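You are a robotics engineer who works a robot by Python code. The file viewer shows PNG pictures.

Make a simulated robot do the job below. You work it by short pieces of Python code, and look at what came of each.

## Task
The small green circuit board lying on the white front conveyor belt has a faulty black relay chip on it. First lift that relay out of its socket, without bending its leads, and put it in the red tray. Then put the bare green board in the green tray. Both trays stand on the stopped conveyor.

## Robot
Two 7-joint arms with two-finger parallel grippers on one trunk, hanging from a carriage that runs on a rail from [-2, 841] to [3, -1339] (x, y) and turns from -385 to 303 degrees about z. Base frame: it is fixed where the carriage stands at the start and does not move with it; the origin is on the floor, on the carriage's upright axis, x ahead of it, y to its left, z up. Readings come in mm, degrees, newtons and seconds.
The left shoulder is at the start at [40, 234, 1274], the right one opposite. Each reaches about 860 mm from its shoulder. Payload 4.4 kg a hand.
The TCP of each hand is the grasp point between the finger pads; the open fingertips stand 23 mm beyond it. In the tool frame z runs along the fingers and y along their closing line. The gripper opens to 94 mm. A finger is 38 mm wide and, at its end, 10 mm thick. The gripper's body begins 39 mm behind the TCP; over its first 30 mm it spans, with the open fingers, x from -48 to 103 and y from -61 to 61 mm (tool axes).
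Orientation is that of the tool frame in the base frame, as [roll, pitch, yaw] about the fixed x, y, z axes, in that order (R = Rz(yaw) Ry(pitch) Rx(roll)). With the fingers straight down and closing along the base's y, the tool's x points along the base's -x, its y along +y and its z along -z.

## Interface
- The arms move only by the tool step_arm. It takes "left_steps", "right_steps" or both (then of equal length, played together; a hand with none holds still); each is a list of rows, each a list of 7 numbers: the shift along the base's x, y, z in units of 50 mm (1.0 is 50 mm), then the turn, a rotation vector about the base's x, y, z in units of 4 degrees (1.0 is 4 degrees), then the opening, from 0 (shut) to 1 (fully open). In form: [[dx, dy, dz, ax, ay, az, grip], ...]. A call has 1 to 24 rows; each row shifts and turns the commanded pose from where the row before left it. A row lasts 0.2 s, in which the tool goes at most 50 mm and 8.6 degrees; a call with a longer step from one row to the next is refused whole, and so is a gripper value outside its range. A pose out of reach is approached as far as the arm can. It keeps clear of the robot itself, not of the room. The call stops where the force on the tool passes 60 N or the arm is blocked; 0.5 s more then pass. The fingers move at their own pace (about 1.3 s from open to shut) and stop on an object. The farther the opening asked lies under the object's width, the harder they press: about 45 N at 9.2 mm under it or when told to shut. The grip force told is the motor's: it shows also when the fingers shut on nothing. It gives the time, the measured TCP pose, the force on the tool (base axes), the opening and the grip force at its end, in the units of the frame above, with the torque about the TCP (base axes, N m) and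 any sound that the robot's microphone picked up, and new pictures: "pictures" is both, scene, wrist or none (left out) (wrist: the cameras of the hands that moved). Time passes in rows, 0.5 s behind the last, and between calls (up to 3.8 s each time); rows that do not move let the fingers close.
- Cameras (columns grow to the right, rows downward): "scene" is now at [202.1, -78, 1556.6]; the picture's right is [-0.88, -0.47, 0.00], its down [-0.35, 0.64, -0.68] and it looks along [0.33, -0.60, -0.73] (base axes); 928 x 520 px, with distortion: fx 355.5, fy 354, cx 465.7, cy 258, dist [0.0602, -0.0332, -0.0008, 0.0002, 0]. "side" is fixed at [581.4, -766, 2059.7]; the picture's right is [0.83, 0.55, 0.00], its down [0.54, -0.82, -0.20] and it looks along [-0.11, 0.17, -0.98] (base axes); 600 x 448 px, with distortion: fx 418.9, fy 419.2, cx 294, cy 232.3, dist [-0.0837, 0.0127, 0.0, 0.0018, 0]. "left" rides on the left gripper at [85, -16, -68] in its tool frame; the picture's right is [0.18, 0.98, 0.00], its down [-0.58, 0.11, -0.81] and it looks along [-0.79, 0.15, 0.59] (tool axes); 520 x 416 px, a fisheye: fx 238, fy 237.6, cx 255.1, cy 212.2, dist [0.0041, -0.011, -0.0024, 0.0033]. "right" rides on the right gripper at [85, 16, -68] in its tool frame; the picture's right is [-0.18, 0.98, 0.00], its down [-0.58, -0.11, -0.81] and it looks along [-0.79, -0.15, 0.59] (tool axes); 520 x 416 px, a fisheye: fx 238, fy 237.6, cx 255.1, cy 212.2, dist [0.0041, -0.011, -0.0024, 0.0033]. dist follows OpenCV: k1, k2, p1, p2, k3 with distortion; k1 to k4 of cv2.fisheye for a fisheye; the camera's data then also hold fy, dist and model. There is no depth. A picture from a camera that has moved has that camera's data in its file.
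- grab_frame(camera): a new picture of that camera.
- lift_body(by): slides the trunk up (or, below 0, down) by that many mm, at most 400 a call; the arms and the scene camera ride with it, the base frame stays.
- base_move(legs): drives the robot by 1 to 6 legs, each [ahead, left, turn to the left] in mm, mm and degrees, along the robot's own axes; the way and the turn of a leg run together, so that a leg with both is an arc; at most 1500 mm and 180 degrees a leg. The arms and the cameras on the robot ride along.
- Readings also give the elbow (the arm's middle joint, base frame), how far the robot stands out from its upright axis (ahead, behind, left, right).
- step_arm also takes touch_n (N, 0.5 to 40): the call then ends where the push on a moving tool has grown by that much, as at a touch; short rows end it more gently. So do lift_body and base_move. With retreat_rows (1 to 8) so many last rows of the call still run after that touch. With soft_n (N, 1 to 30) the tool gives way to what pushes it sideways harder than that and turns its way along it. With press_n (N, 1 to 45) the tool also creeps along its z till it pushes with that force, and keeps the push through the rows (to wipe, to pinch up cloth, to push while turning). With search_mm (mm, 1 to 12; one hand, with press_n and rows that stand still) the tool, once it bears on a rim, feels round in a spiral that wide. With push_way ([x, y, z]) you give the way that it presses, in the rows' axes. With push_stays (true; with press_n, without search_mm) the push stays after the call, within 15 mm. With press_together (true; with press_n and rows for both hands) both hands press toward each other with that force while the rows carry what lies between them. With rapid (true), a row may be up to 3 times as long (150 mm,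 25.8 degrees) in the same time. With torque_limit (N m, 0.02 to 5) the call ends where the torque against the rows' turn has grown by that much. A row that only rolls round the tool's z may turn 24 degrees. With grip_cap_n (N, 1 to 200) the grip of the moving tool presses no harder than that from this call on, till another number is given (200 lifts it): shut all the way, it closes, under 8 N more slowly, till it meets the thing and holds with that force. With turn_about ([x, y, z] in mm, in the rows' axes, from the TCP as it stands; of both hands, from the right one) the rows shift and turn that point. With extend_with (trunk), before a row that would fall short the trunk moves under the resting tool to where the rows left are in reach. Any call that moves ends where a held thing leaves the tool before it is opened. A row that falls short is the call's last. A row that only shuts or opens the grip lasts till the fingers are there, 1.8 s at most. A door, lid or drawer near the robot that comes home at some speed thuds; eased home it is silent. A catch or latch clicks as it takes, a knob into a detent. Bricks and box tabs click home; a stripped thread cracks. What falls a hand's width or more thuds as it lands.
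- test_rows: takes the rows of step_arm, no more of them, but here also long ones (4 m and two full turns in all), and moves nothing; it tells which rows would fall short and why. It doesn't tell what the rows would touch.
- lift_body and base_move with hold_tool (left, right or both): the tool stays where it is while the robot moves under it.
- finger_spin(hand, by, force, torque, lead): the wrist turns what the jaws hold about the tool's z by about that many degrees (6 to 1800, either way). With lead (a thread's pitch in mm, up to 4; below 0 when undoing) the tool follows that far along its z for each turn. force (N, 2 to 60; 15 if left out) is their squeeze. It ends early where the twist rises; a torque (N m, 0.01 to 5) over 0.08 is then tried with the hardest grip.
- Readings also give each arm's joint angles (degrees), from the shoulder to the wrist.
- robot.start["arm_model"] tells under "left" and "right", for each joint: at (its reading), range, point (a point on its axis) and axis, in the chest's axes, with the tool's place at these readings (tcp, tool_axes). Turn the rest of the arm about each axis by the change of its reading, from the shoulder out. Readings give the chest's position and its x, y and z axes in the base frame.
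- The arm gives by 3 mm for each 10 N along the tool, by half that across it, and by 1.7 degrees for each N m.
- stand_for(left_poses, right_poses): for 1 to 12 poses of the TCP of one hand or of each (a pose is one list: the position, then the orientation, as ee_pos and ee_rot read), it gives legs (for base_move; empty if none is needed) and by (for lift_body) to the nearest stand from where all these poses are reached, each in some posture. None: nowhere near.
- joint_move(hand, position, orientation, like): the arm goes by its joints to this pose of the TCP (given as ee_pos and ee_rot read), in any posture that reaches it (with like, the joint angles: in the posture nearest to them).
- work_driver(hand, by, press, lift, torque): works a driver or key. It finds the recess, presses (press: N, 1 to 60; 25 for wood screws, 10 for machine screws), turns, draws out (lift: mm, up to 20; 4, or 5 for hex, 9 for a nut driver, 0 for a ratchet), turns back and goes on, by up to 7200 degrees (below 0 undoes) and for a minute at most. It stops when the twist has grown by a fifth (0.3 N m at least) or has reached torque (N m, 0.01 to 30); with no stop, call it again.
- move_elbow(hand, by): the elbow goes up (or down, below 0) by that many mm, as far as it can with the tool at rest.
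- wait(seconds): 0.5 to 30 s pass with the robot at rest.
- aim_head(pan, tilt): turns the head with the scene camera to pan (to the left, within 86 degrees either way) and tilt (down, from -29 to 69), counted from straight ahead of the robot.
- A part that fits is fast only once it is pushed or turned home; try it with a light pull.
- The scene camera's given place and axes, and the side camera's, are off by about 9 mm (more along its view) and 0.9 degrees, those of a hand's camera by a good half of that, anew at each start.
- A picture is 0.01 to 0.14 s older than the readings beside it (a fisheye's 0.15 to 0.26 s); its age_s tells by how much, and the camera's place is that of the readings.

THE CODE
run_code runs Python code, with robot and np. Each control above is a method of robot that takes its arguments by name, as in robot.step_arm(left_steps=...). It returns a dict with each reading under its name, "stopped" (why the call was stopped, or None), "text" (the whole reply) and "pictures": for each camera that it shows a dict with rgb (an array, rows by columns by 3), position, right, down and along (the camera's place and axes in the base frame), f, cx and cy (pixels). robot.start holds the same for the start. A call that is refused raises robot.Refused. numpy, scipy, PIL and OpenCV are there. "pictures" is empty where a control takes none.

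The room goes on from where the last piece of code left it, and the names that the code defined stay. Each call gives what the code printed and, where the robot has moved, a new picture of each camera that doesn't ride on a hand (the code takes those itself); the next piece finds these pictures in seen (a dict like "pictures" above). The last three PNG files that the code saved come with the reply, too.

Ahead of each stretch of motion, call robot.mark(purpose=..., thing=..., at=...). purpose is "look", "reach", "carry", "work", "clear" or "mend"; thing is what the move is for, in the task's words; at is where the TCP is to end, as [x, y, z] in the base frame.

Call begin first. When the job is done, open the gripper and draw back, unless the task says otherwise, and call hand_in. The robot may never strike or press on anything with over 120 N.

Request:
begin()

```text
The code runs in /workdir/runs/start0.
t: 0.0
left_ee_pos: [446.5, -46.1, 1223.7]
left_ee_rot: [180.0, -0.1, -179.9]
left_wrist_force: [-0.4, -0.1, 0.6]
left_torque: [0.01, -0.01, -0.04]
left_opening: 93.8
left_grip_force: 0.0
left_joint angles: [84.0, 6.5, -64.7, 98.4, 87.4, -115.2, 89.9]
left_elbow: [417.5, 249.9, 1251.9]
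right_ee_pos: [300.7, -415.0, 1206.4]
right_ee_rot: [179.9, 0.0, 180.0]
right_wrist_force: [-0.4, -0.5, 0.7]
right_torque: [0.0, 0.02, 0.01]
right_opening: 94.0
right_grip_force: 0.0
right_joint angles: [16.5, 117.2, -13.7, 134.6, 112.1, -75.3, 34.4]
right_elbow: [22.8, -572.9, 1439.6]
trunk travel left (down, up): [-411.0, 359.0]
robot x, y, heading: [-2.3, -2.5, 0.3]
stands out: [500.0, 94.0, 315.0, 654.0]
chest position: [-1.0, 0.8, 1273.6]
chest axes: [[1.0, 0.0, 0.0], [0.0, 1.0, 0.0], [0.0, 0.0, 1.0]]
head pan, tilt: [-61.6, 46.8]
at 0 s; pictures: scene, side
```

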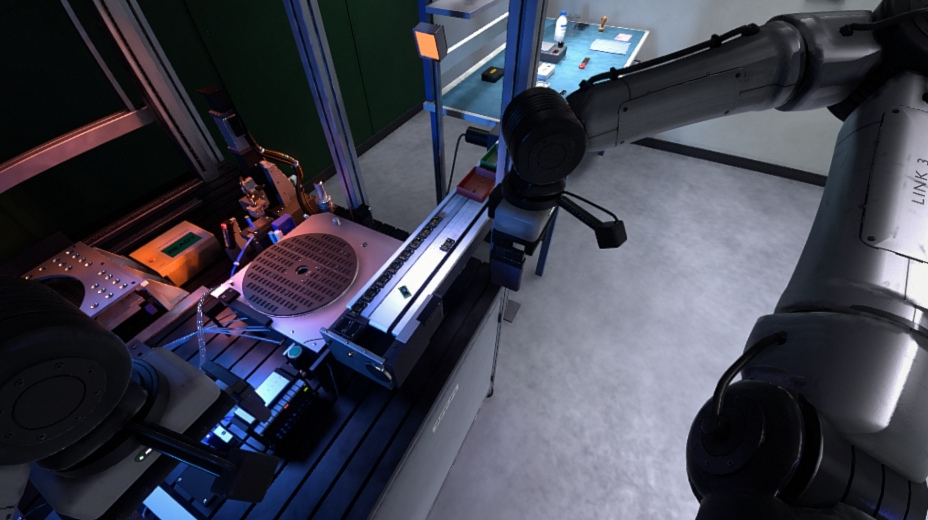

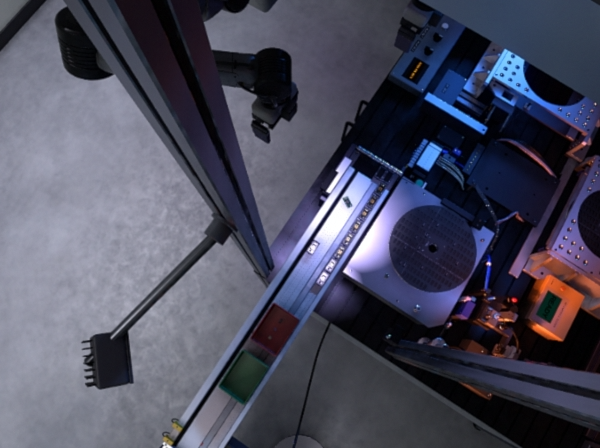

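```python
import cv2, numpy as np
from PIL import Image
s=robot.start
print(s.keys())
for k,v in s['pictures'].items():
    print(k,{a:b for a,b in v.items() if a!='rgb'})
print(s['arm_model'])
def crop(p,x0,y0,x1,y1,sc,name,gamma=1):
    im=p['rgb'][y0:y1,x0:x1]
    if gamma!=1: im=(255*(im/255.)**gamma).astype(np.uint8)
    im=cv2.resize(im,None,fx=sc,fy=sc,interpolation=cv2.INTER_CUBIC)
    Image.fromarray(im).save(name)
P=s['pictures']
crop(P['scene'],320,130,540,390,4,'a.png')
crop(P['side'],200,150,420,420,4,'b.png')
```

```text
dict_keys(['stopped', 'text', 't', 'left_ee_pos', 'left_ee_rot', 'left_wrist_force', 'left_torque', 'left_opening', 'left_grip_force', 'left_joint angles', 'left_elbow', 'right_ee_pos', 'right_ee_rot', 'right_wrist_force', 'right_torque', 'right_opening', 'right_grip_force', 'right_joint angles', 'right_elbow', 'trunk travel left (down, up)', 'robot x, y, heading', 'stands out', 'chest position', 'chest axes', 'head pan, tilt', 'pictures', 'arm_model'])
scene {'position': array([ 202.1,  -78. , 1556.6]), 'right': array([-0.8801, -0.4749,  0.    ]), 'down': array([-0.346 ,  0.6413, -0.6849]), 'along': array([ 0.3252, -0.6027, -0.7286]), 'f': 355.5, 'cx': 465.7, 'cy': 258.0, 'fy': 354.0, 'dist': array([ 0.0602, -0.0332, -0.0008,  0.0002,  0.    ]), 'model': 'radial', 'age_s': 0.033}
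right {'position': array([ 215.2, -399.4, 1275.5]), 'right': array([1.843e-01, 9.828e-01, 3.000e-04]), 'down': array([ 0.5813, -0.1093,  0.8063]), 'along': array([ 0.7925, -0.1485, -0.5915]), 'f': 238.0, 'cx': 255.1, 'cy': 212.2, 'fy': 237.6, 'dist': array([ 0.0041, -0.011 , -0.0024,  0.0033]), 'model': 'fisheye', 'age_s': 0.235}
left {'position': array([ 360. ,  -63.8, 1292. ]), 'right': array([-1.836e-01,  9.830e-01, -1.000e-04]), 'down': array([0.5823, 0.1089, 0.8056]), 'along': array([ 0.7919,  0.1479, -0.5925]), 'f': 238.0, 'cx': 255.1, 'cy': 212.2, 'fy': 237.6, 'dist': array([ 0.0041, -0.011 , -0.0024,  0.0033]), 'model': 'fisheye', 'age_s': 0.195}
side {'position': array([ 581.4, -766. , 2059.7]), 'right': array([0.8327, 0.5537, 0.    ]), 'down': array([ 0.5426, -0.8162, -0.1986]), 'along': array([-0.1099,  0.1654, -0.9801]), 'f': 418.9, 'cx': 294.0, 'cy': 232.3, 'fy': 419.2, 'dist': array([-0.0837,  0.0127,  0.    ,  0.0018,  0.    ]), 'model': 'radial', 'age_s': 0.061}
{'left': {'at': [84.03, 6.53, -64.69, 98.36, 87.36, -115.17, 89.92], 'range': [[-66.0, 170.0], [-23.0, 147.0], [-147.0, 147.0], [2.0, 144.0], [-164.0, 164.0], [-115.0, 115.0], [-172.0, 172.0]], 'point': [[40.0, 161.4, 0.0], [40.0, 234.3, 0.0], [151.0, 247.1, -11.6], [414.6, 248.9, -25.7], [446.0, 154.0, 17.3], [446.4, -46.3, 111.4], [446.4, -46.3, 56.4]], 'axis': [[0.0, -1.0, 0.0], [0.104, 0.0, 0.9946], [-0.9881, -0.1138, 0.1033], [-0.0456, -0.4247, -0.9042], [-0.0016, 0.9051, -0.4251], [-1.0, -0.0017, 0.0002], [0.0002, -0.0001, 1.0]], 'slides': [False, False, False, False, False, False, False], 'tcp': [446.4, -46.3, -50.6], 'tool_axes': [[-1.0, -0.0003, 0.0002], [-0.0003, 1.0, 0.0001], [-0.0002, 0.0001, -1.0]]}, 'right': {'at': [16.54, 117.24, -13.71, 134.57, 112.15, -75.25, 34.39], 'range': [[-66.0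, 170.0], [-23.0, 147.0], [-147.0, 147.0], [2.0, 144.0], [-164.0, 164.0], [-115.0, 115.0], [-172.0, 172.0]], 'point': [[40.0, -161.4, 0.0], [40.0, -234.4, 0.0], [25.4, -334.2, 49.3], [22.2, -570.7, 166.7], [124.1, -536.0, 151.6], [300.7, -415.0, 95.2], [300.7, -415.0, 40.2]], 'axis': [[0.0, -1.0, 0.0], [-0.9586, 0.0, -0.2847], [-0.1303, -0.8891, 0.4388], [-0.0187, 0.4447, 0.8955], [0.7977, 0.5467, -0.2548], [0.5654, -0.8248, 0.0004], [0.0, -0.0005, -1.0]], 'slides': [False, False, False, False, False, False, False], 'tcp': [300.7, -415.0, -66.8], 'tool_axes': [[-1.0, -0.0007, 0.0], [-0.0007, 1.0, -0.0005], [0.0, -0.0005, -1.0]]}}
at 0 s; pictures: a.png, b.png
```

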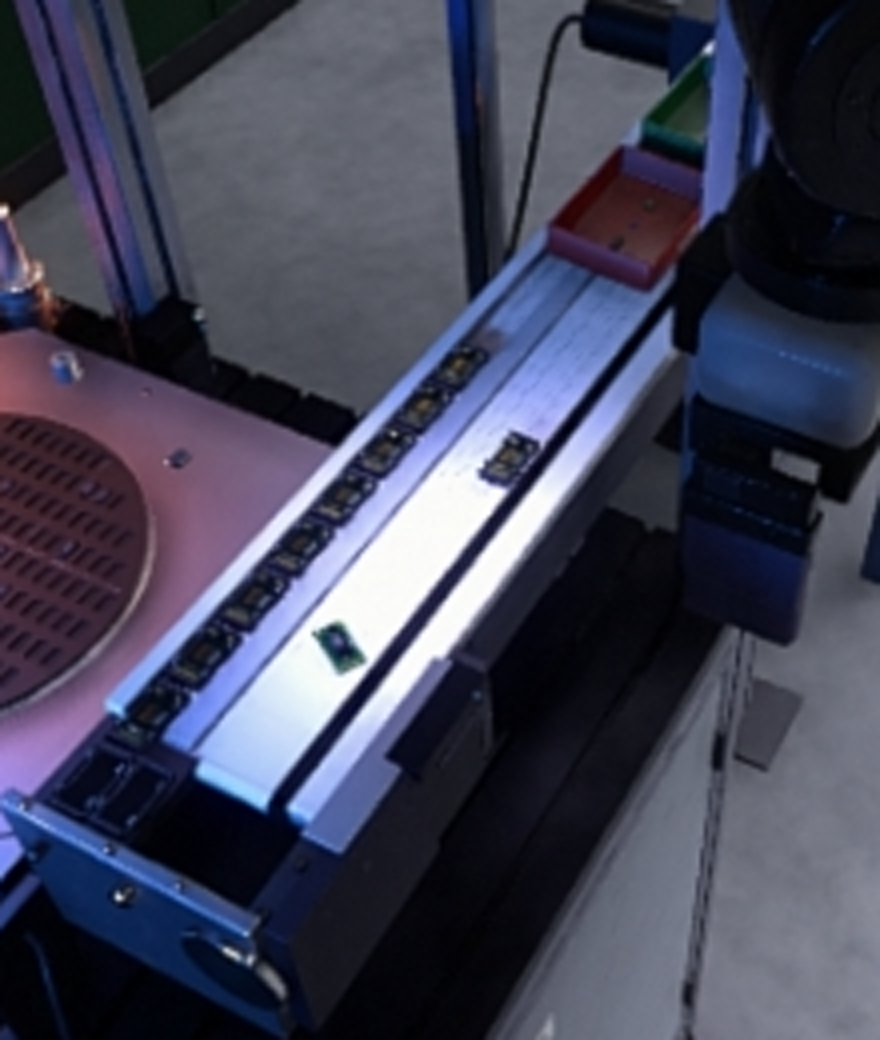

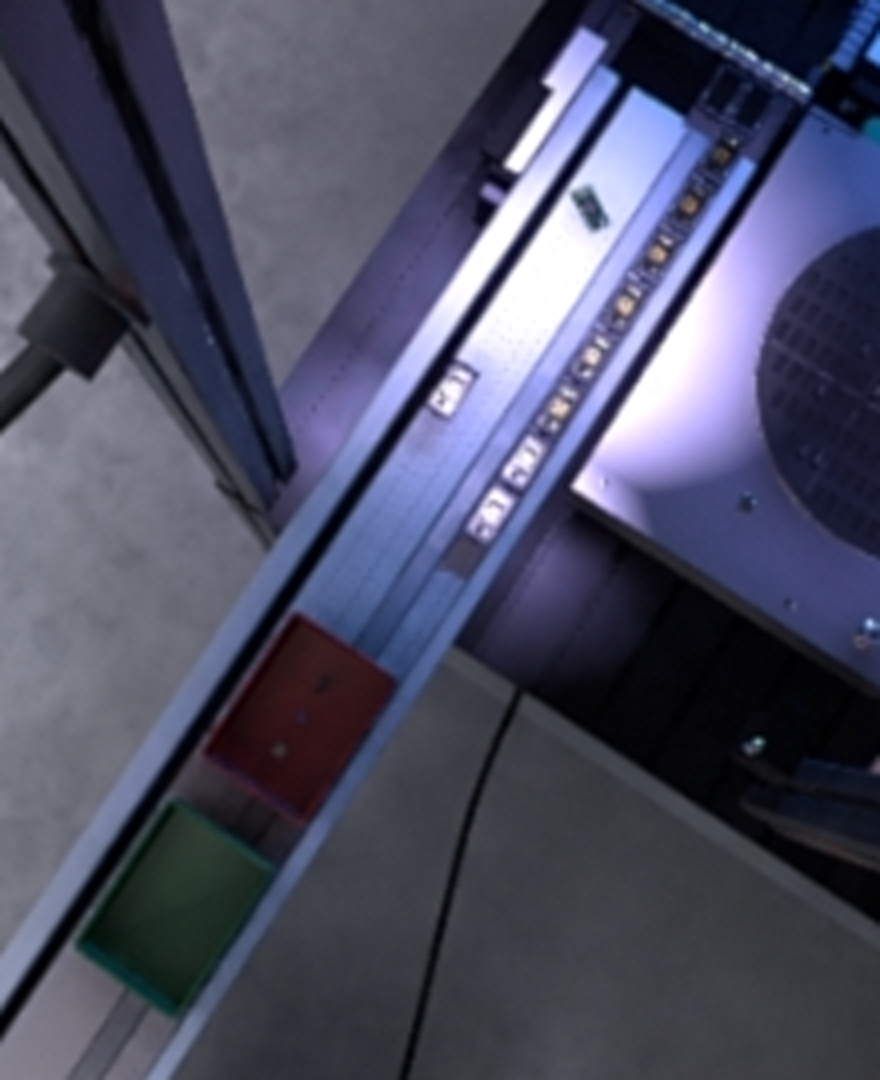

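```python
def ray(p,u,v):
    K=np.array([[p['f'],0,p['cx']],[0,p.get('fy',p['f']),p['cy']],[0,0,1.]])
    pt=np.array([[[u,v]]],float)
    if p['model']=='fisheye': n=cv2.fisheye.undistortPoints(pt,K,np.array(p['dist'],float))[0,0]
    else: n=cv2.undistortPoints(pt,K,np.array(p['dist'],float))[0,0]
    d=n[0]*np.array(p['right'])+n[1]*np.array(p['down'])+np.array(p['along'])
    return np.array(p['position'],float),d/np.linalg.norm(d)
def proj(p,X):
    X=np.atleast_2d(np.array(X,float))
    K=np.array([[p['f'],0,p['cx']],[0,p.get('fy',p['f']),p['cy']],[0,0,1.]])
    R=np.array([p['right'],p['down'],p['along']])
    c=(X-p['position'])@R.T
    if p['model']=='fisheye': return cv2.fisheye.projectPoints(c[None],np.zeros(3),np.zeros(3),K,np.array(p['dist'],float))[0].reshape(-1,2)
    return cv2.projectPoints(c,np.zeros(3),np.zeros(3),K,np.array(p['dist'],float))[0].reshape(-1,2)
def tri(*rs):
    A=np.zeros((3,3));b=np.zeros(3)
    for o,d in rs:
        M=np.eye(3)-np.outer(d,d);A+=M;b+=M@o
    X=np.linalg.solve(A,b)
    return X,[round(float(np.linalg.norm(np.cross(X-o,d))),1) for o,d in rs]
def onz(p,u,v,z):
    o,d=ray(p,u,v);return o+d*(z-o[2])/d[2]
np.set_printoptions(precision=1,suppress=True)
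def A(x,y): return ray(P['scene'],320+(x+.5)/4-.5,130+(y+.5)/4-.5)
def B(x,y): return ray(P['side'],200+(x+.5)/4-.5,150+(y+.5)/4-.5)
for n,a,b in [('board',(339,646),(590,207)),('other',(508,459),(452,390)),('belt end near',(270,808),(636,88)),('belt end far',(196,762),(686,122)),('red c1',(549,224),(397,680)),('red c2',(649,265),(299,614)),('red c3',(622,146),(303,824)),('green c1',(643,120),(274,868)),('pin',(178,459),(746,503))]:
    print(n,tri(A(*a),B(*b)))
crop(P['right'],0,0,520,416,2,'a.png')
crop(P['left'],0,0,520,416,2,'b.png')
crop(P['side'],0,0,600,448,2,'c.png',0.6)
```

```text
board (array([ 533.7, -426.8,  959.8]), [3.4, 3.4])
other (array([ 524.3, -585.9,  965.5]), [2.8, 2.8])
belt end near (array([ 512.7, -333.7,  949.4]), [1.5, 1.5])
belt end far (array([ 556.4, -336.3,  955. ]), [3.4, 3.4])
red c1 (array([ 596.7, -763.8,  997.6]), [1.9, 1.9])
red c2 (array([ 522.5, -764.1,  990.2]), [1.6, 1.6])
red c3 (array([ 596.6, -868.9,  998.5]), [1.6, 1.6])
green c1 (array([ 596.3, -900.2, 1002.5]), [1.3, 1.3])
pin (array([ 734.3, -529.8,  915.3]), [5.5, 5.5])
at 0 s; pictures: a.png, b.png, c.png
```

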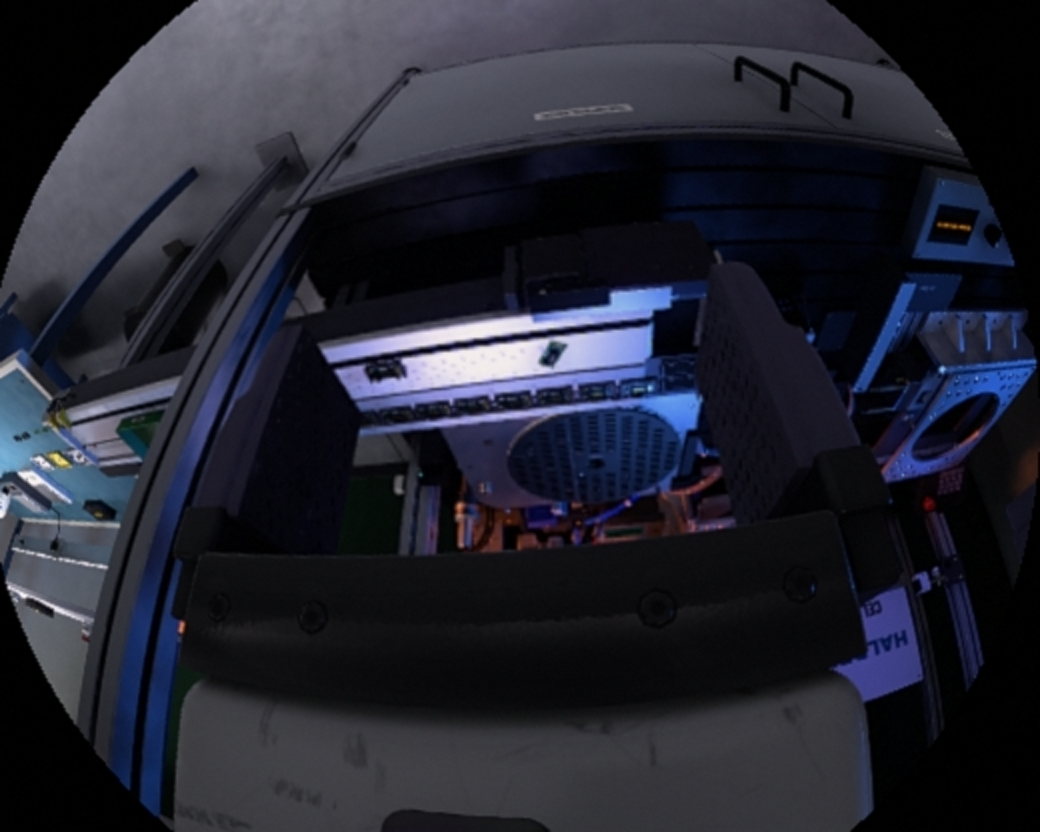

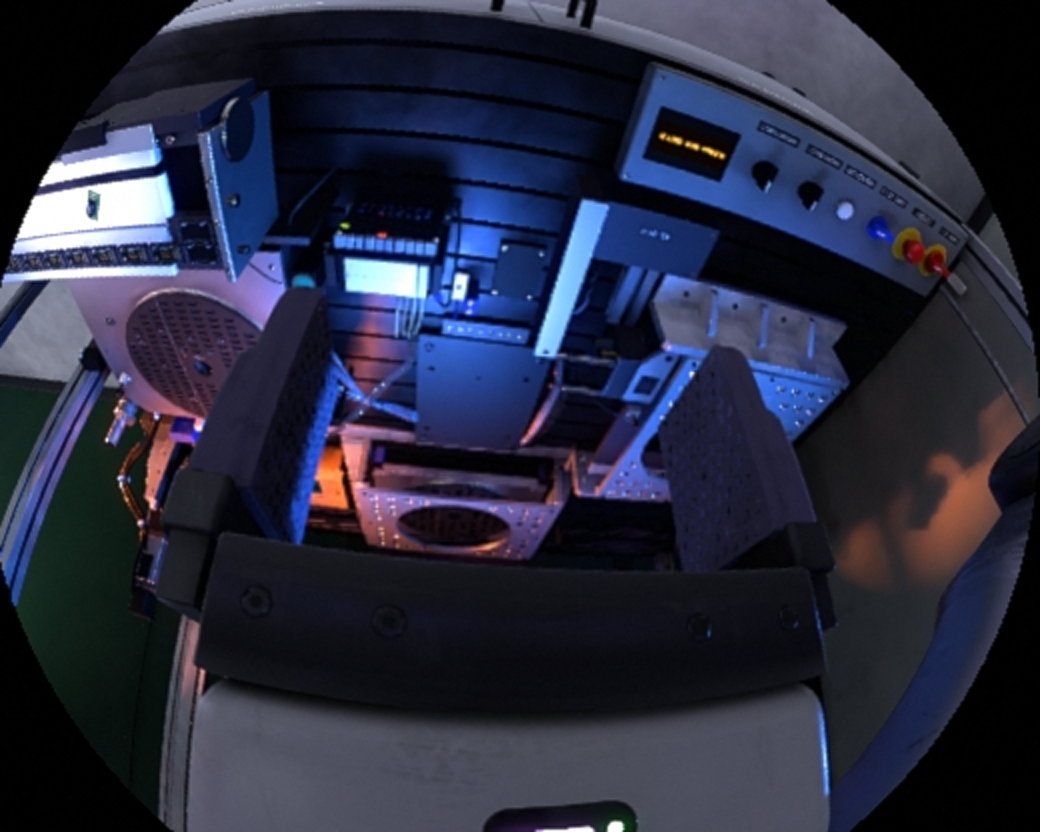

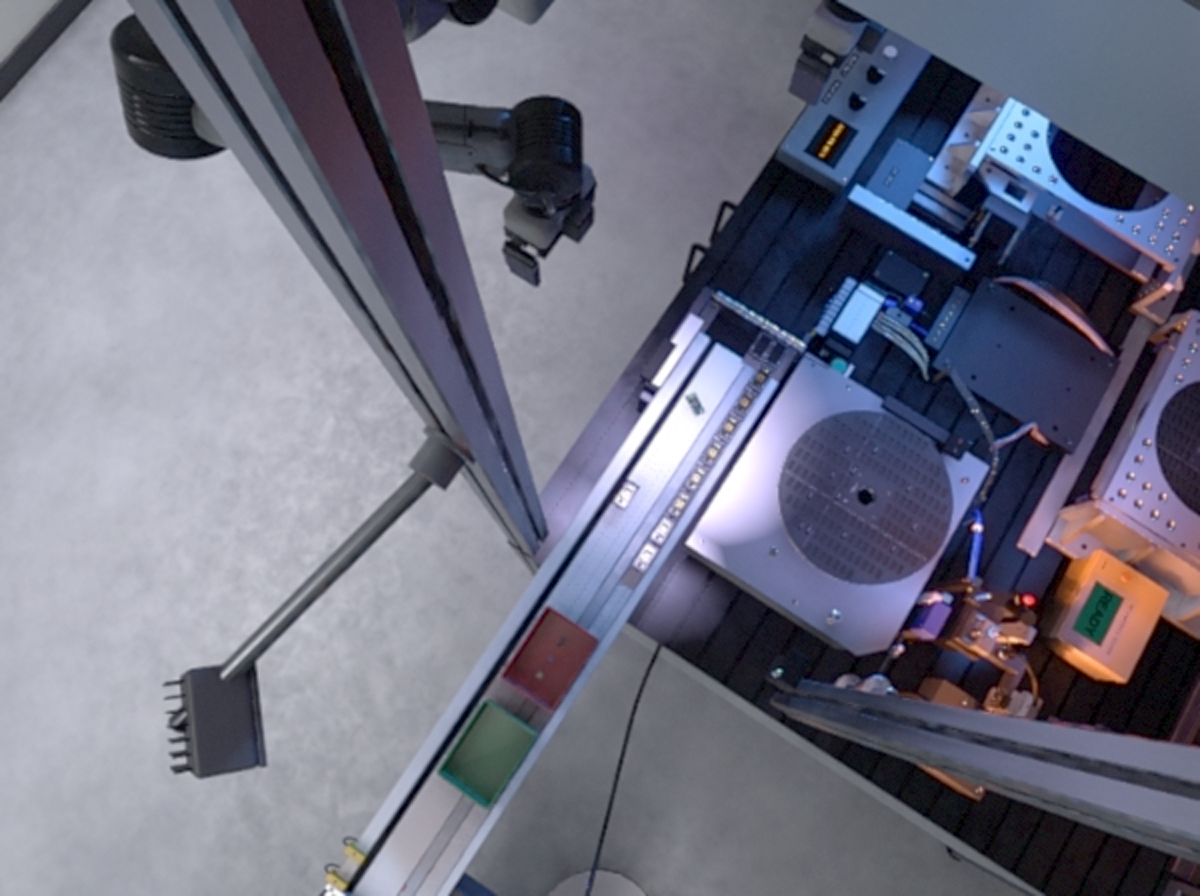

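```python
def grab(cam,n=6):
    ims=[]
    for i in range(n):
        r=robot.grab_frame(camera=cam); p=r['pictures'][cam]; ims.append(p['rgb'].astype(float))
    p=dict(p); p['rgb']=np.clip(np.mean(ims,0)+.5,0,255).astype(np.uint8); return p
def ortho(p,c,half,z,res,gamma=1):
    # top view: picture up = +x, picture left = +y
    n=int(2*half/res)
    g=(np.arange(n)-n/2+.5)*res
    X=c[0]-g[:,None]+0*g[None,:]; Y=c[1]-g[None,:]+0*g[:,None]
    uv=proj(p,np.stack([X.ravel(),Y.ravel(),np.full(n*n,z)],1)).astype(np.float32)
    im=cv2.remap(p['rgb'],uv[:,0].reshape(n,n),uv[:,1].reshape(n,n),cv2.INTER_CUBIC)
    if gamma!=1: im=(255*(im/255.)**gamma).astype(np.uint8)
    return im
G0={c:grab(c) for c in ['scene','side','right','left']}
print(tri(A(339,646),B(590,207),ray(G0['right'],552/2,353/2),ray(G0['left'],93/2,205/2)))
print(tri(ray(G0['right'],552/2,353/2),ray(G0['left'],93/2,205/2)))
o=[ortho(G0[c],(534,-427),50,958,0.2) for c in G0]
Image.fromarray(np.vstack([np.hstack(o[:2]),np.hstack(o[2:])])).save('a.png')
crop(G0['scene'],380,0,680,330,3,'b.png',0.7)
print(robot.grab_frame(camera='side')['text'])
```

```text
(array([ 534.2, -423.9,  960.3]), [2.0, 5.8, 4.7, 2.0])
(array([ 533.1, -419.6,  963. ]), [1.8, 1.8])
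taken
at 0 s; pictures: a.png, b.png
```

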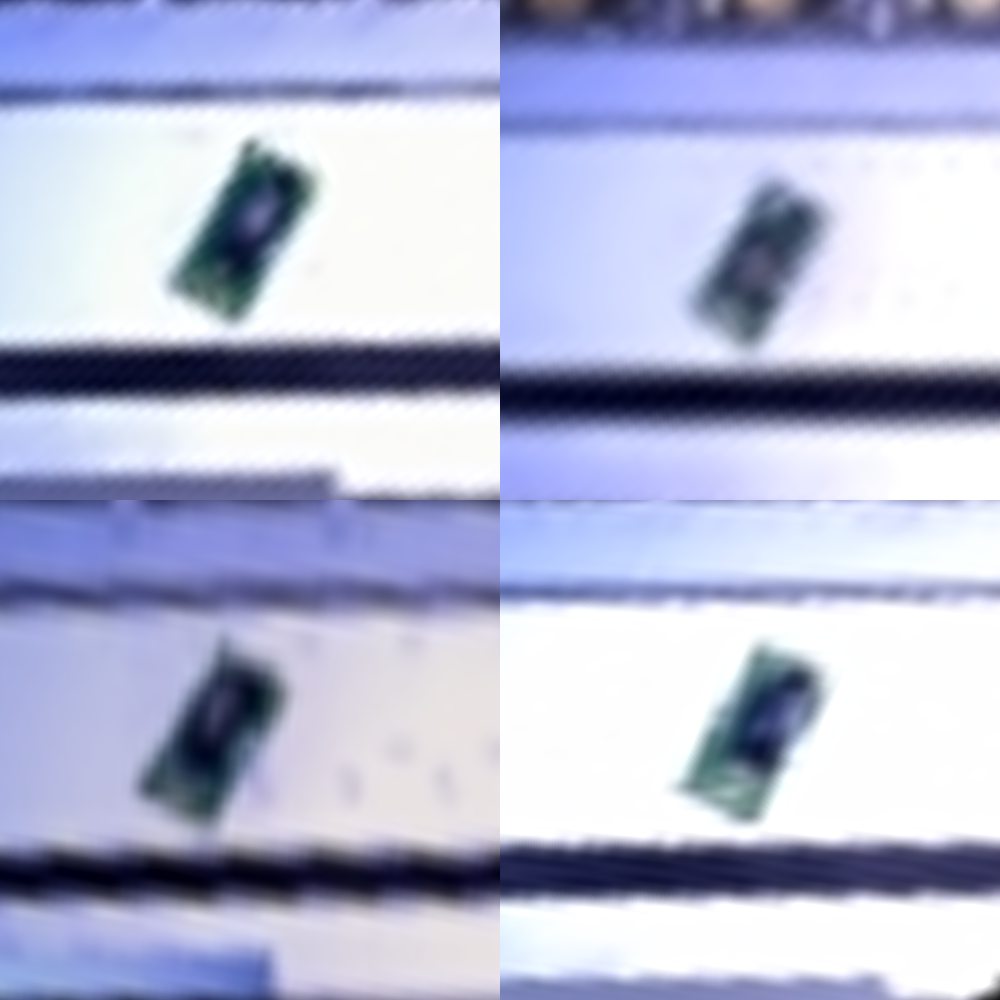

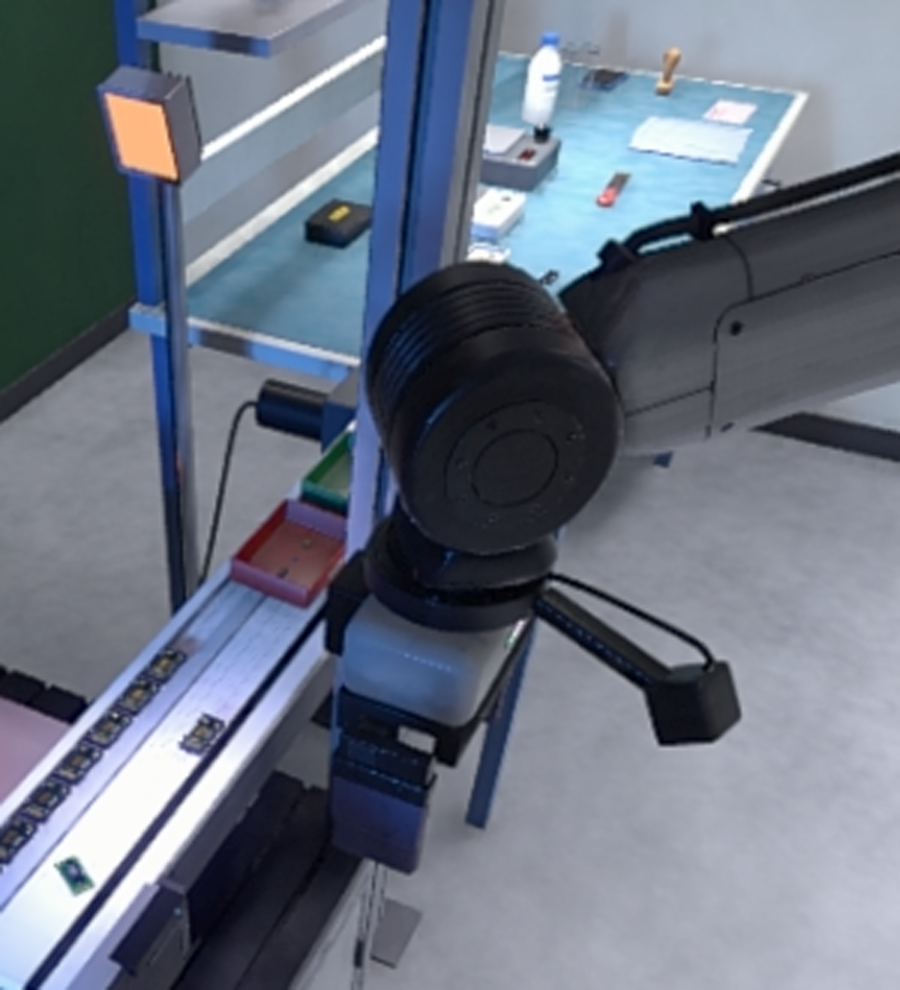

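```python
S=G0['side'];C=G0['scene']
for nm,p,pts in [('side',S,[(66,0),(197,0),(118,0),(165,0),(273,268),(266,285),(228,228),(112,337),(92,335),(128,333),(132,382),(98,388),(83,365)]),('scene',C,[(510,0),(547,0),(503,100),(536,80)])]:
    for u,v in pts:
        o,d=ray(p,u,v); print(nm,(u,v),'az',round(np.degrees(np.arctan2(d[1],d[0])),1),[onz(p,u,v,z)[:2] for z in (800,1200,1400,1600)] if nm=='side' else [ (o+d*(y-o[1])/d[1]) for y in (-680,-720)])
crop(G0['side'],40,0,320,420,3,'a.png',0.5)
crop(G0['scene'],0,0,928,520,1.6,'b.png',0.55)
```

```text
side (66, 0) az 160.3 [array([-740.8, -293.5]), array([-321. , -443.6]), array([-111.1, -518.6]), array([  98.9, -593.6])]
side (197, 0) az 141.1 [array([-319.8,  -39.8]), array([ -33.6, -270.4]), array([ 109.5, -385.7]), array([ 252.5, -501. ])]
side (118, 0) az 153.5 [array([-568.8, -192.1]), array([-203.5, -374.3]), array([ -20.9, -465.4]), array([ 161.7, -556.6])]
side (165, 0) az 146.4 [array([-419.1, -101.4]), array([-101.4, -312.4]), array([  57.4, -417.9]), array([ 216.3, -523.5])]
side (273, 268) az 147.2 [array([ 448.2, -680.1]), array([ 490.5, -707.3]), array([ 511.6, -721. ]), array([ 532.8, -734.6])]
side (266, 285) az 165.3 [array([ 459.4, -734.1]), array([ 498.1, -744.2]), array([ 517.5, -749.3]), array([ 536.9, -754.3])]
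side (228, 228) az 160.7 [array([ 263.2, -654.9]), array([ 364.2, -690.1]), array([ 414.8, -707.8]), array([ 465.3, -725.4])]
side (112, 337) az -139.7 [array([  163.7, -1119.9]), array([  296.3, -1007.6]), array([ 362.6, -951.4]), array([ 429. , -895.2])]
side (92, 335) az -140.8 [array([  109. , -1150.7]), array([  259. , -1028.5]), array([ 334. , -967.5]), array([ 409. , -906.4])]
side (128, 333) az -140.5 [array([  197.1, -1082.6]), array([ 319.1, -982.1]), array([ 380.1, -931.8]), array([ 441.2, -881.6])]
side (132, 382) az -124.4 [array([  292. , -1188.8]), array([  383.9, -1054.5]), array([ 429.8, -987.4]), array([ 475.8, -920.3])]
side (98, 388) az -126.2 [array([  218. , -1261.7]), array([  333.4, -1104.3]), array([  391.1, -1025.6]), array([ 448.8, -946.9])]
side (83, 365) az -133.2 [array([  139.9, -1235.9]), array([  280.1, -1086.7]), array([  350.2, -1012.1]), array([ 420.3, -937.5])]
scene (510, 0) az -67.4 [array([ 452.4, -680. , 1426.6]), array([ 469., -720., 1418.])]
scene (547, 0) az -72.2 [array([ 395.8, -680. , 1431.7]), array([ 408.7, -720. , 1423.4])]
scene (503, 100) az -67.5 [array([ 451. , -680. , 1281.9]), array([ 467.6, -720. , 1263.6])]
scene (536, 80) az -72.2 [array([ 395.4, -680. , 1325. ]), array([ 408.2, -720. , 1309.6])]
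at 0 s; pictures: a.png, b.png
```

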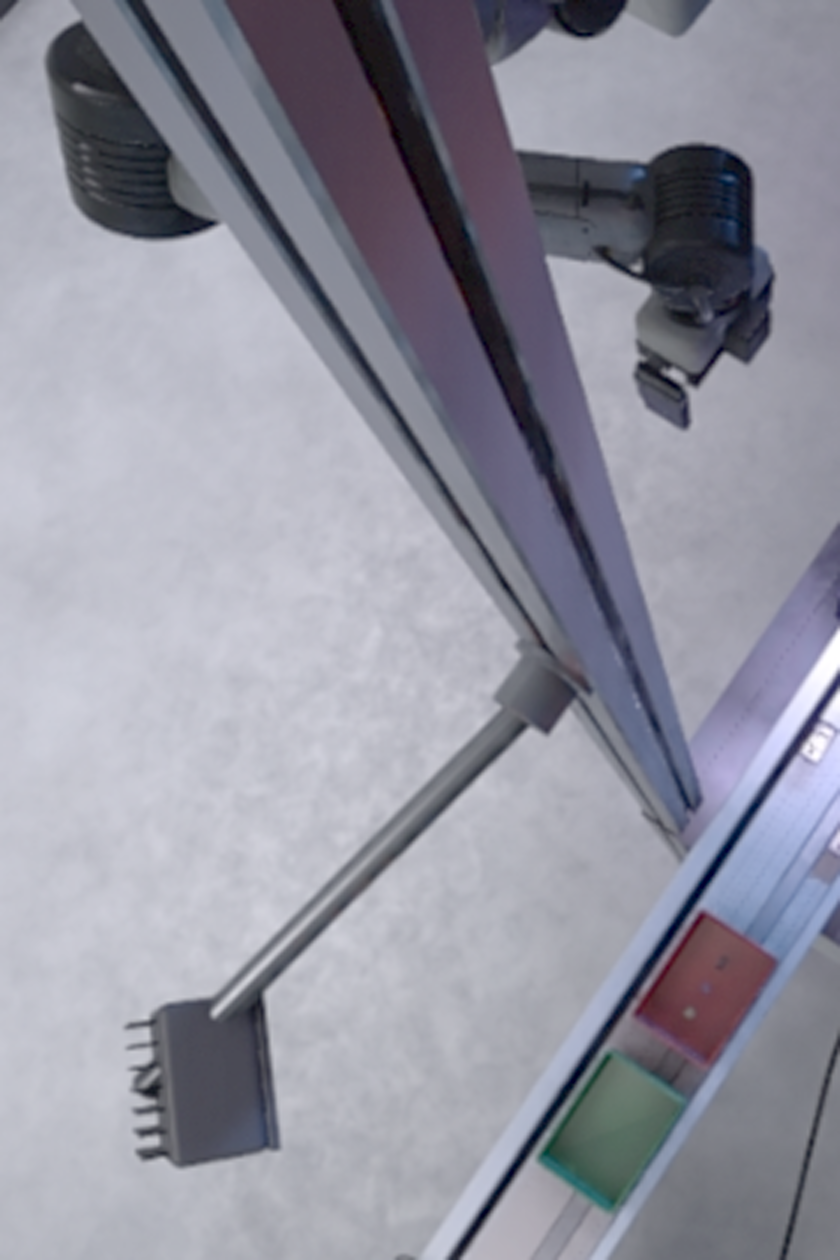

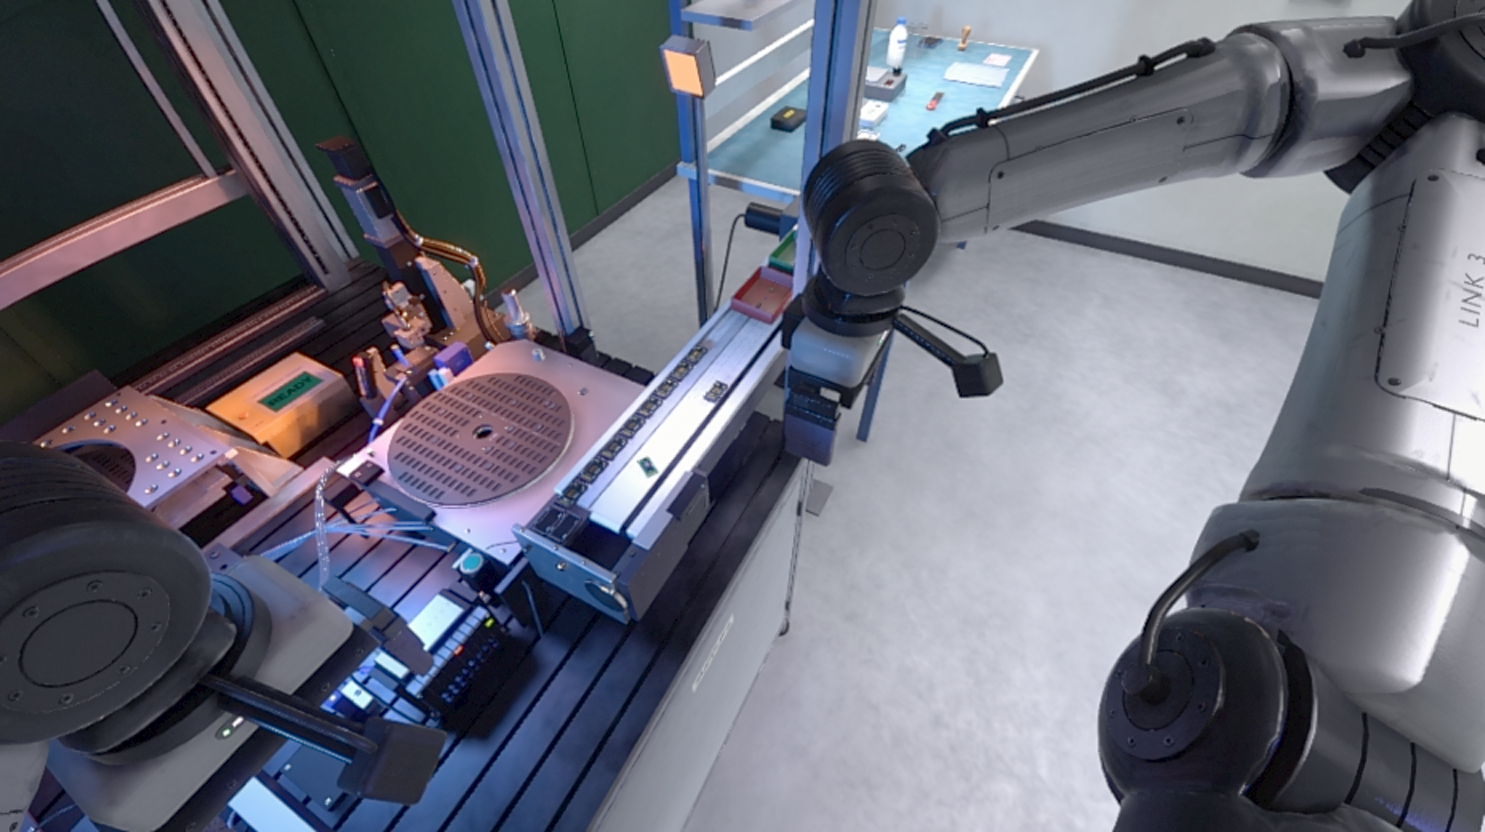

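```python
from scipy.spatial.transform import Rotation as Rot
def RR(rpy): return Rot.from_euler('xyz',rpy,degrees=True).as_matrix()
last=robot.start
def pose(h,r=None):
    r=r or last
    return np.array(r[h+'_ee_pos'],float),RR(r[h+'_ee_rot'])
def view(p,x0,y0,x1,y1,sc,gamma=1,lines=(),pts=()):
    im=p['rgb'][y0:y1,x0:x1].astype(np.float32)
    im=cv2.resize(im,None,fx=sc,fy=sc,interpolation=cv2.INTER_CUBIC)
    im=np.ascontiguousarray((255*(np.clip(im,0,255)/255.)**gamma).astype(np.uint8))
    f=lambda uv:((np.array(uv)-[x0,y0]+.5)*sc-.5)
    for L in lines: cv2.polylines(im,[np.round(f(L)*16).astype(np.int32)],False,(255,255,0),1,cv2.LINE_AA,4)
    for q in pts: cv2.circle(im,tuple(int(a) for a in np.round(f(q))),3,(255,0,0),1)
    return im
def dense(pts,n=12):
    pts=np.array(pts,float);return np.vstack([np.linspace(a,b,n) for a,b in zip(pts[:-1],pts[1:])])
def save(im,n): Image.fromarray(im).save(n)
for h,n in (('right','a.png'),('left','b.png')):
    G0[h]=grab(h,16)
    t,R=pose(h)
    L=[proj(G0[h],dense([[19,sg*47,-20],[19,sg*47,23],[-19,sg*47,23],[-19,sg*47,-20]])@R.T+t) for sg in(1,-1)]
    save(view(G0[h],70,110,460,310,4,0.45,L),n)
    print(h,R.T@(G0[h]['position']-t))
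save(view(G0['scene'],470,80,640,300,5,0.5),'c.png')
```

```text
right [ 85.5  15.7 -69.1]
left [ 86.6 -17.5 -68.1]
at 0 s; pictures: a.png, b.png, c.png
```

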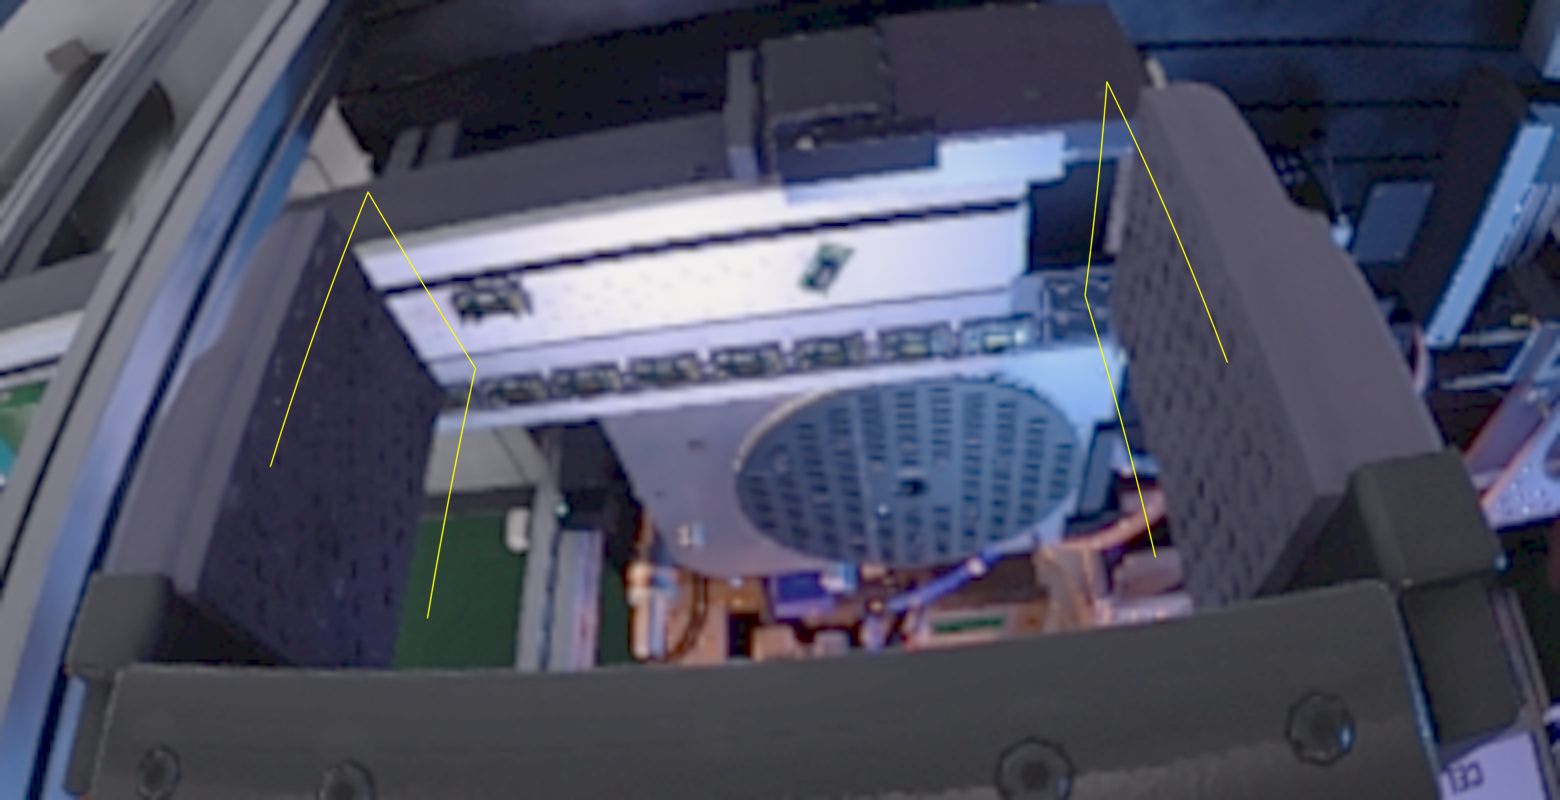

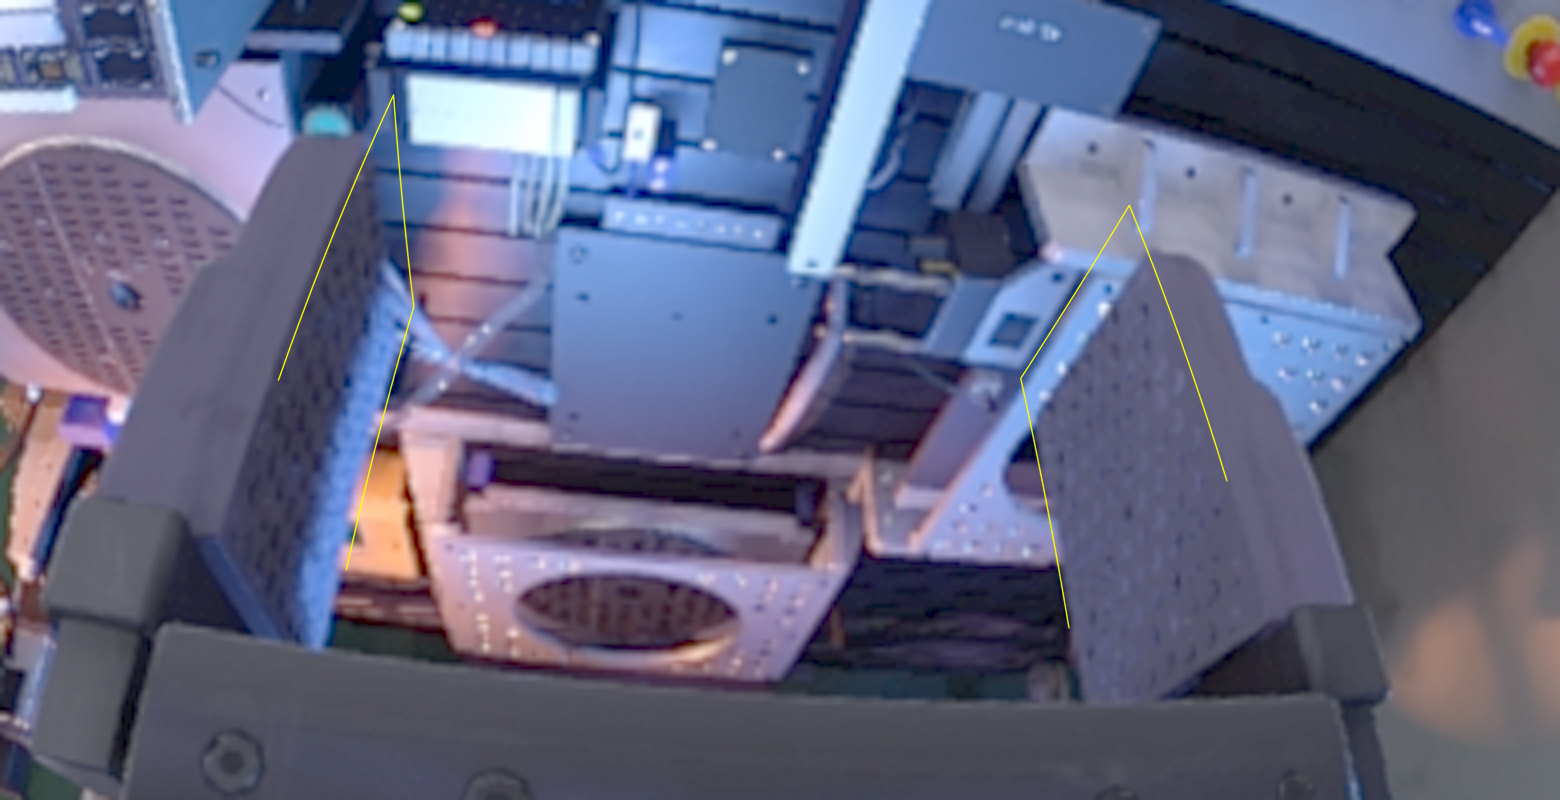

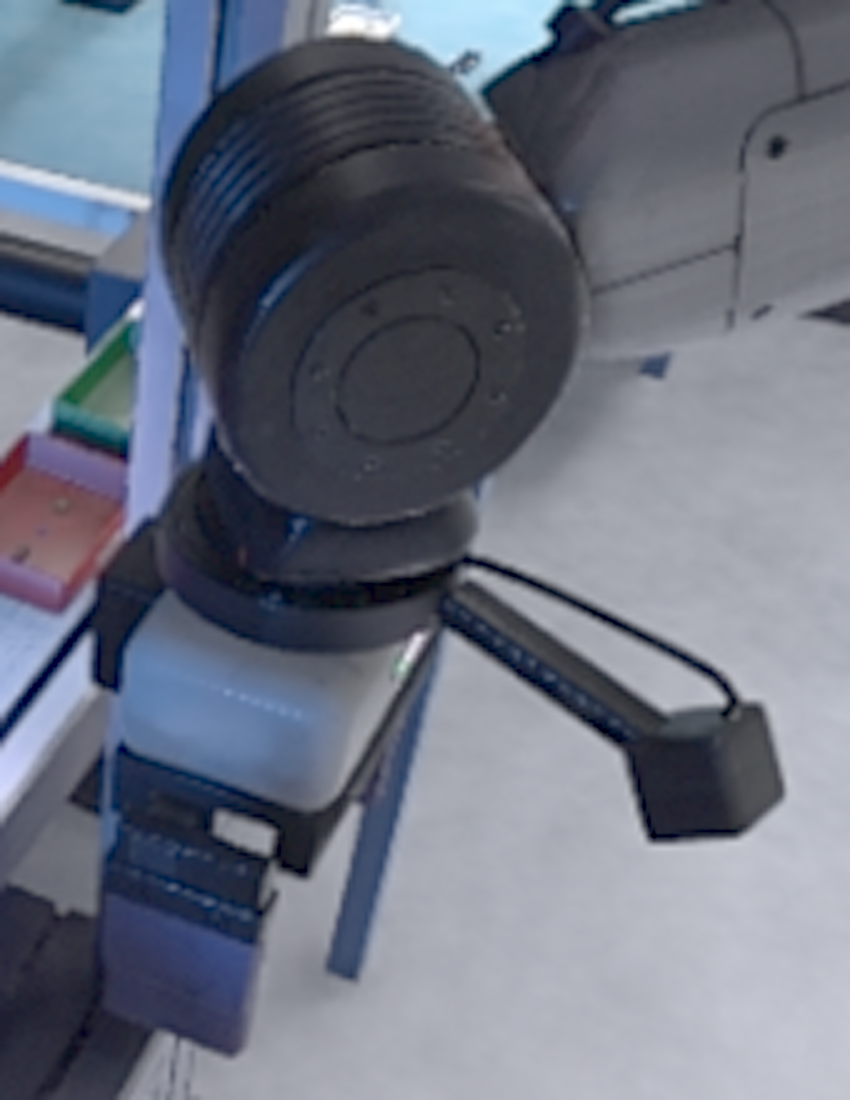

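```python
AM=robot.start['arm_model']
def fk(h,r=None,q=None):
    r=r or last; m=AM[h]; q=np.array(r[h+'_joint angles']) if q is None else q
    T=np.eye(4);pts=[]
    for i in range(7):
        p=np.array(m['point'][i]);a=np.array(m['axis'][i]);a=a/np.linalg.norm(a)
        pts.append(T[:3,:3]@p+T[:3,3])
        Ri=Rot.from_rotvec(a*np.radians(q[i]-m['at'][i])).as_matrix()
        Ti=np.eye(4);Ti[:3,:3]=Ri;Ti[:3,3]=p-Ri@p;T=T@Ti
    pts.append(T[:3,:3]@np.array(m['tcp'])+T[:3,3])
    return np.array(pts)@np.array(r['chest axes'])+np.array(r['chest position'])
def down(yaw): return RR([180,0,yaw])
def rows_to(p0,R0,g0,wps,step=40,ang=7.5):
    rows=[]
    for p,R,g in wps:
        p=np.array(p,float);rv=np.degrees(Rot.from_matrix(R@R0.T).as_rotvec())
        n=max(1,int(np.ceil(max(np.linalg.norm(p-p0)/step,np.linalg.norm(rv)/ang))))
        for i in range(n): rows.append([*((p-p0)/n/50),*(rv/n/4),g])
        p0,R0,g0=p,R,g
    return [[float(x) for x in r] for r in rows]
def rep(r,h='right'):
    print('t',r['t'],'stopped',r['stopped'])
    for k in ('ee_pos','ee_rot','wrist_force','torque','opening','grip_force','joint angles','elbow'): print(' ',k,r[h+'_'+k])
    for l in r['text'].splitlines():
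        if not l.startswith(('left_','right_','t:','chest axes','head','stands','trunk')): print('  |',l)
def go(h,wps,step=40,ang=7.5,hold=0,**kw):
    global last
    p0,R0=pose(h);rows=rows_to(p0,R0,None,wps,step,ang)
    rows+=[[0]*6+[rows[-1][6]]]*hold
    last=robot.step_arm(**{h+'_steps':rows},**kw);rep(last,h);return last
V=[]
def snap(h='right',n=10):
    p=grab(h,n);t,R=pose(h);p['t']=t;p['R']=R;p['open']=last[h+'_opening'];p['h']=h;V.append(p);return p
p=G0['right'];p['t'],p['R']=pose('right');p['open']=94.;p['h']='right';V.append(p)
p0,R0=pose('right')
print(robot.test_rows(right_steps=rows_to(p0,R0,None,[([490,-422,1085],down(215),.55),([534,-424,1025],down(242),.3),([534,-424,984],down(242),.3)]))['text'])
robot.mark(purpose='reach',thing='black relay chip',at=[490,-422,1085])
go('right',[([490,-422,1085],down(212),.55)])
p=snap()
save(view(p,0,0,520,416,2,0.7),'a.png')
u,v=proj(p,[534,-424,960])[0].astype(int)
save(view(p,u-50,v-45,u+50,v+45,10,0.7),'b.png')
```

```text
every row is in reach
t 1.7 stopped None
  ee_pos [488.2, -424.2, 1085.6]
  ee_rot [179.9, -0.1, -148.1]
  wrist_force [-0.6, -0.6, -0.7]
  torque [0.02, 0.01, 0.01]
  opening 51.5
  grip_force 0.1
  joint angles [-46.9, 125.6, 23.7, 102.5, 110.0, -58.6, -3.6]
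  elbow [228.0, -532.0, 1409.5]
  | right joints allow a turn about the tool's z of: [190.0, -170.0]
  | robot x, y, heading: [-2.3, -2.5, 0.3]
  | chest position: [-1.3, 0.7, 1273.5]
at 2 s; pictures: scene, side, a.png, b.png
```

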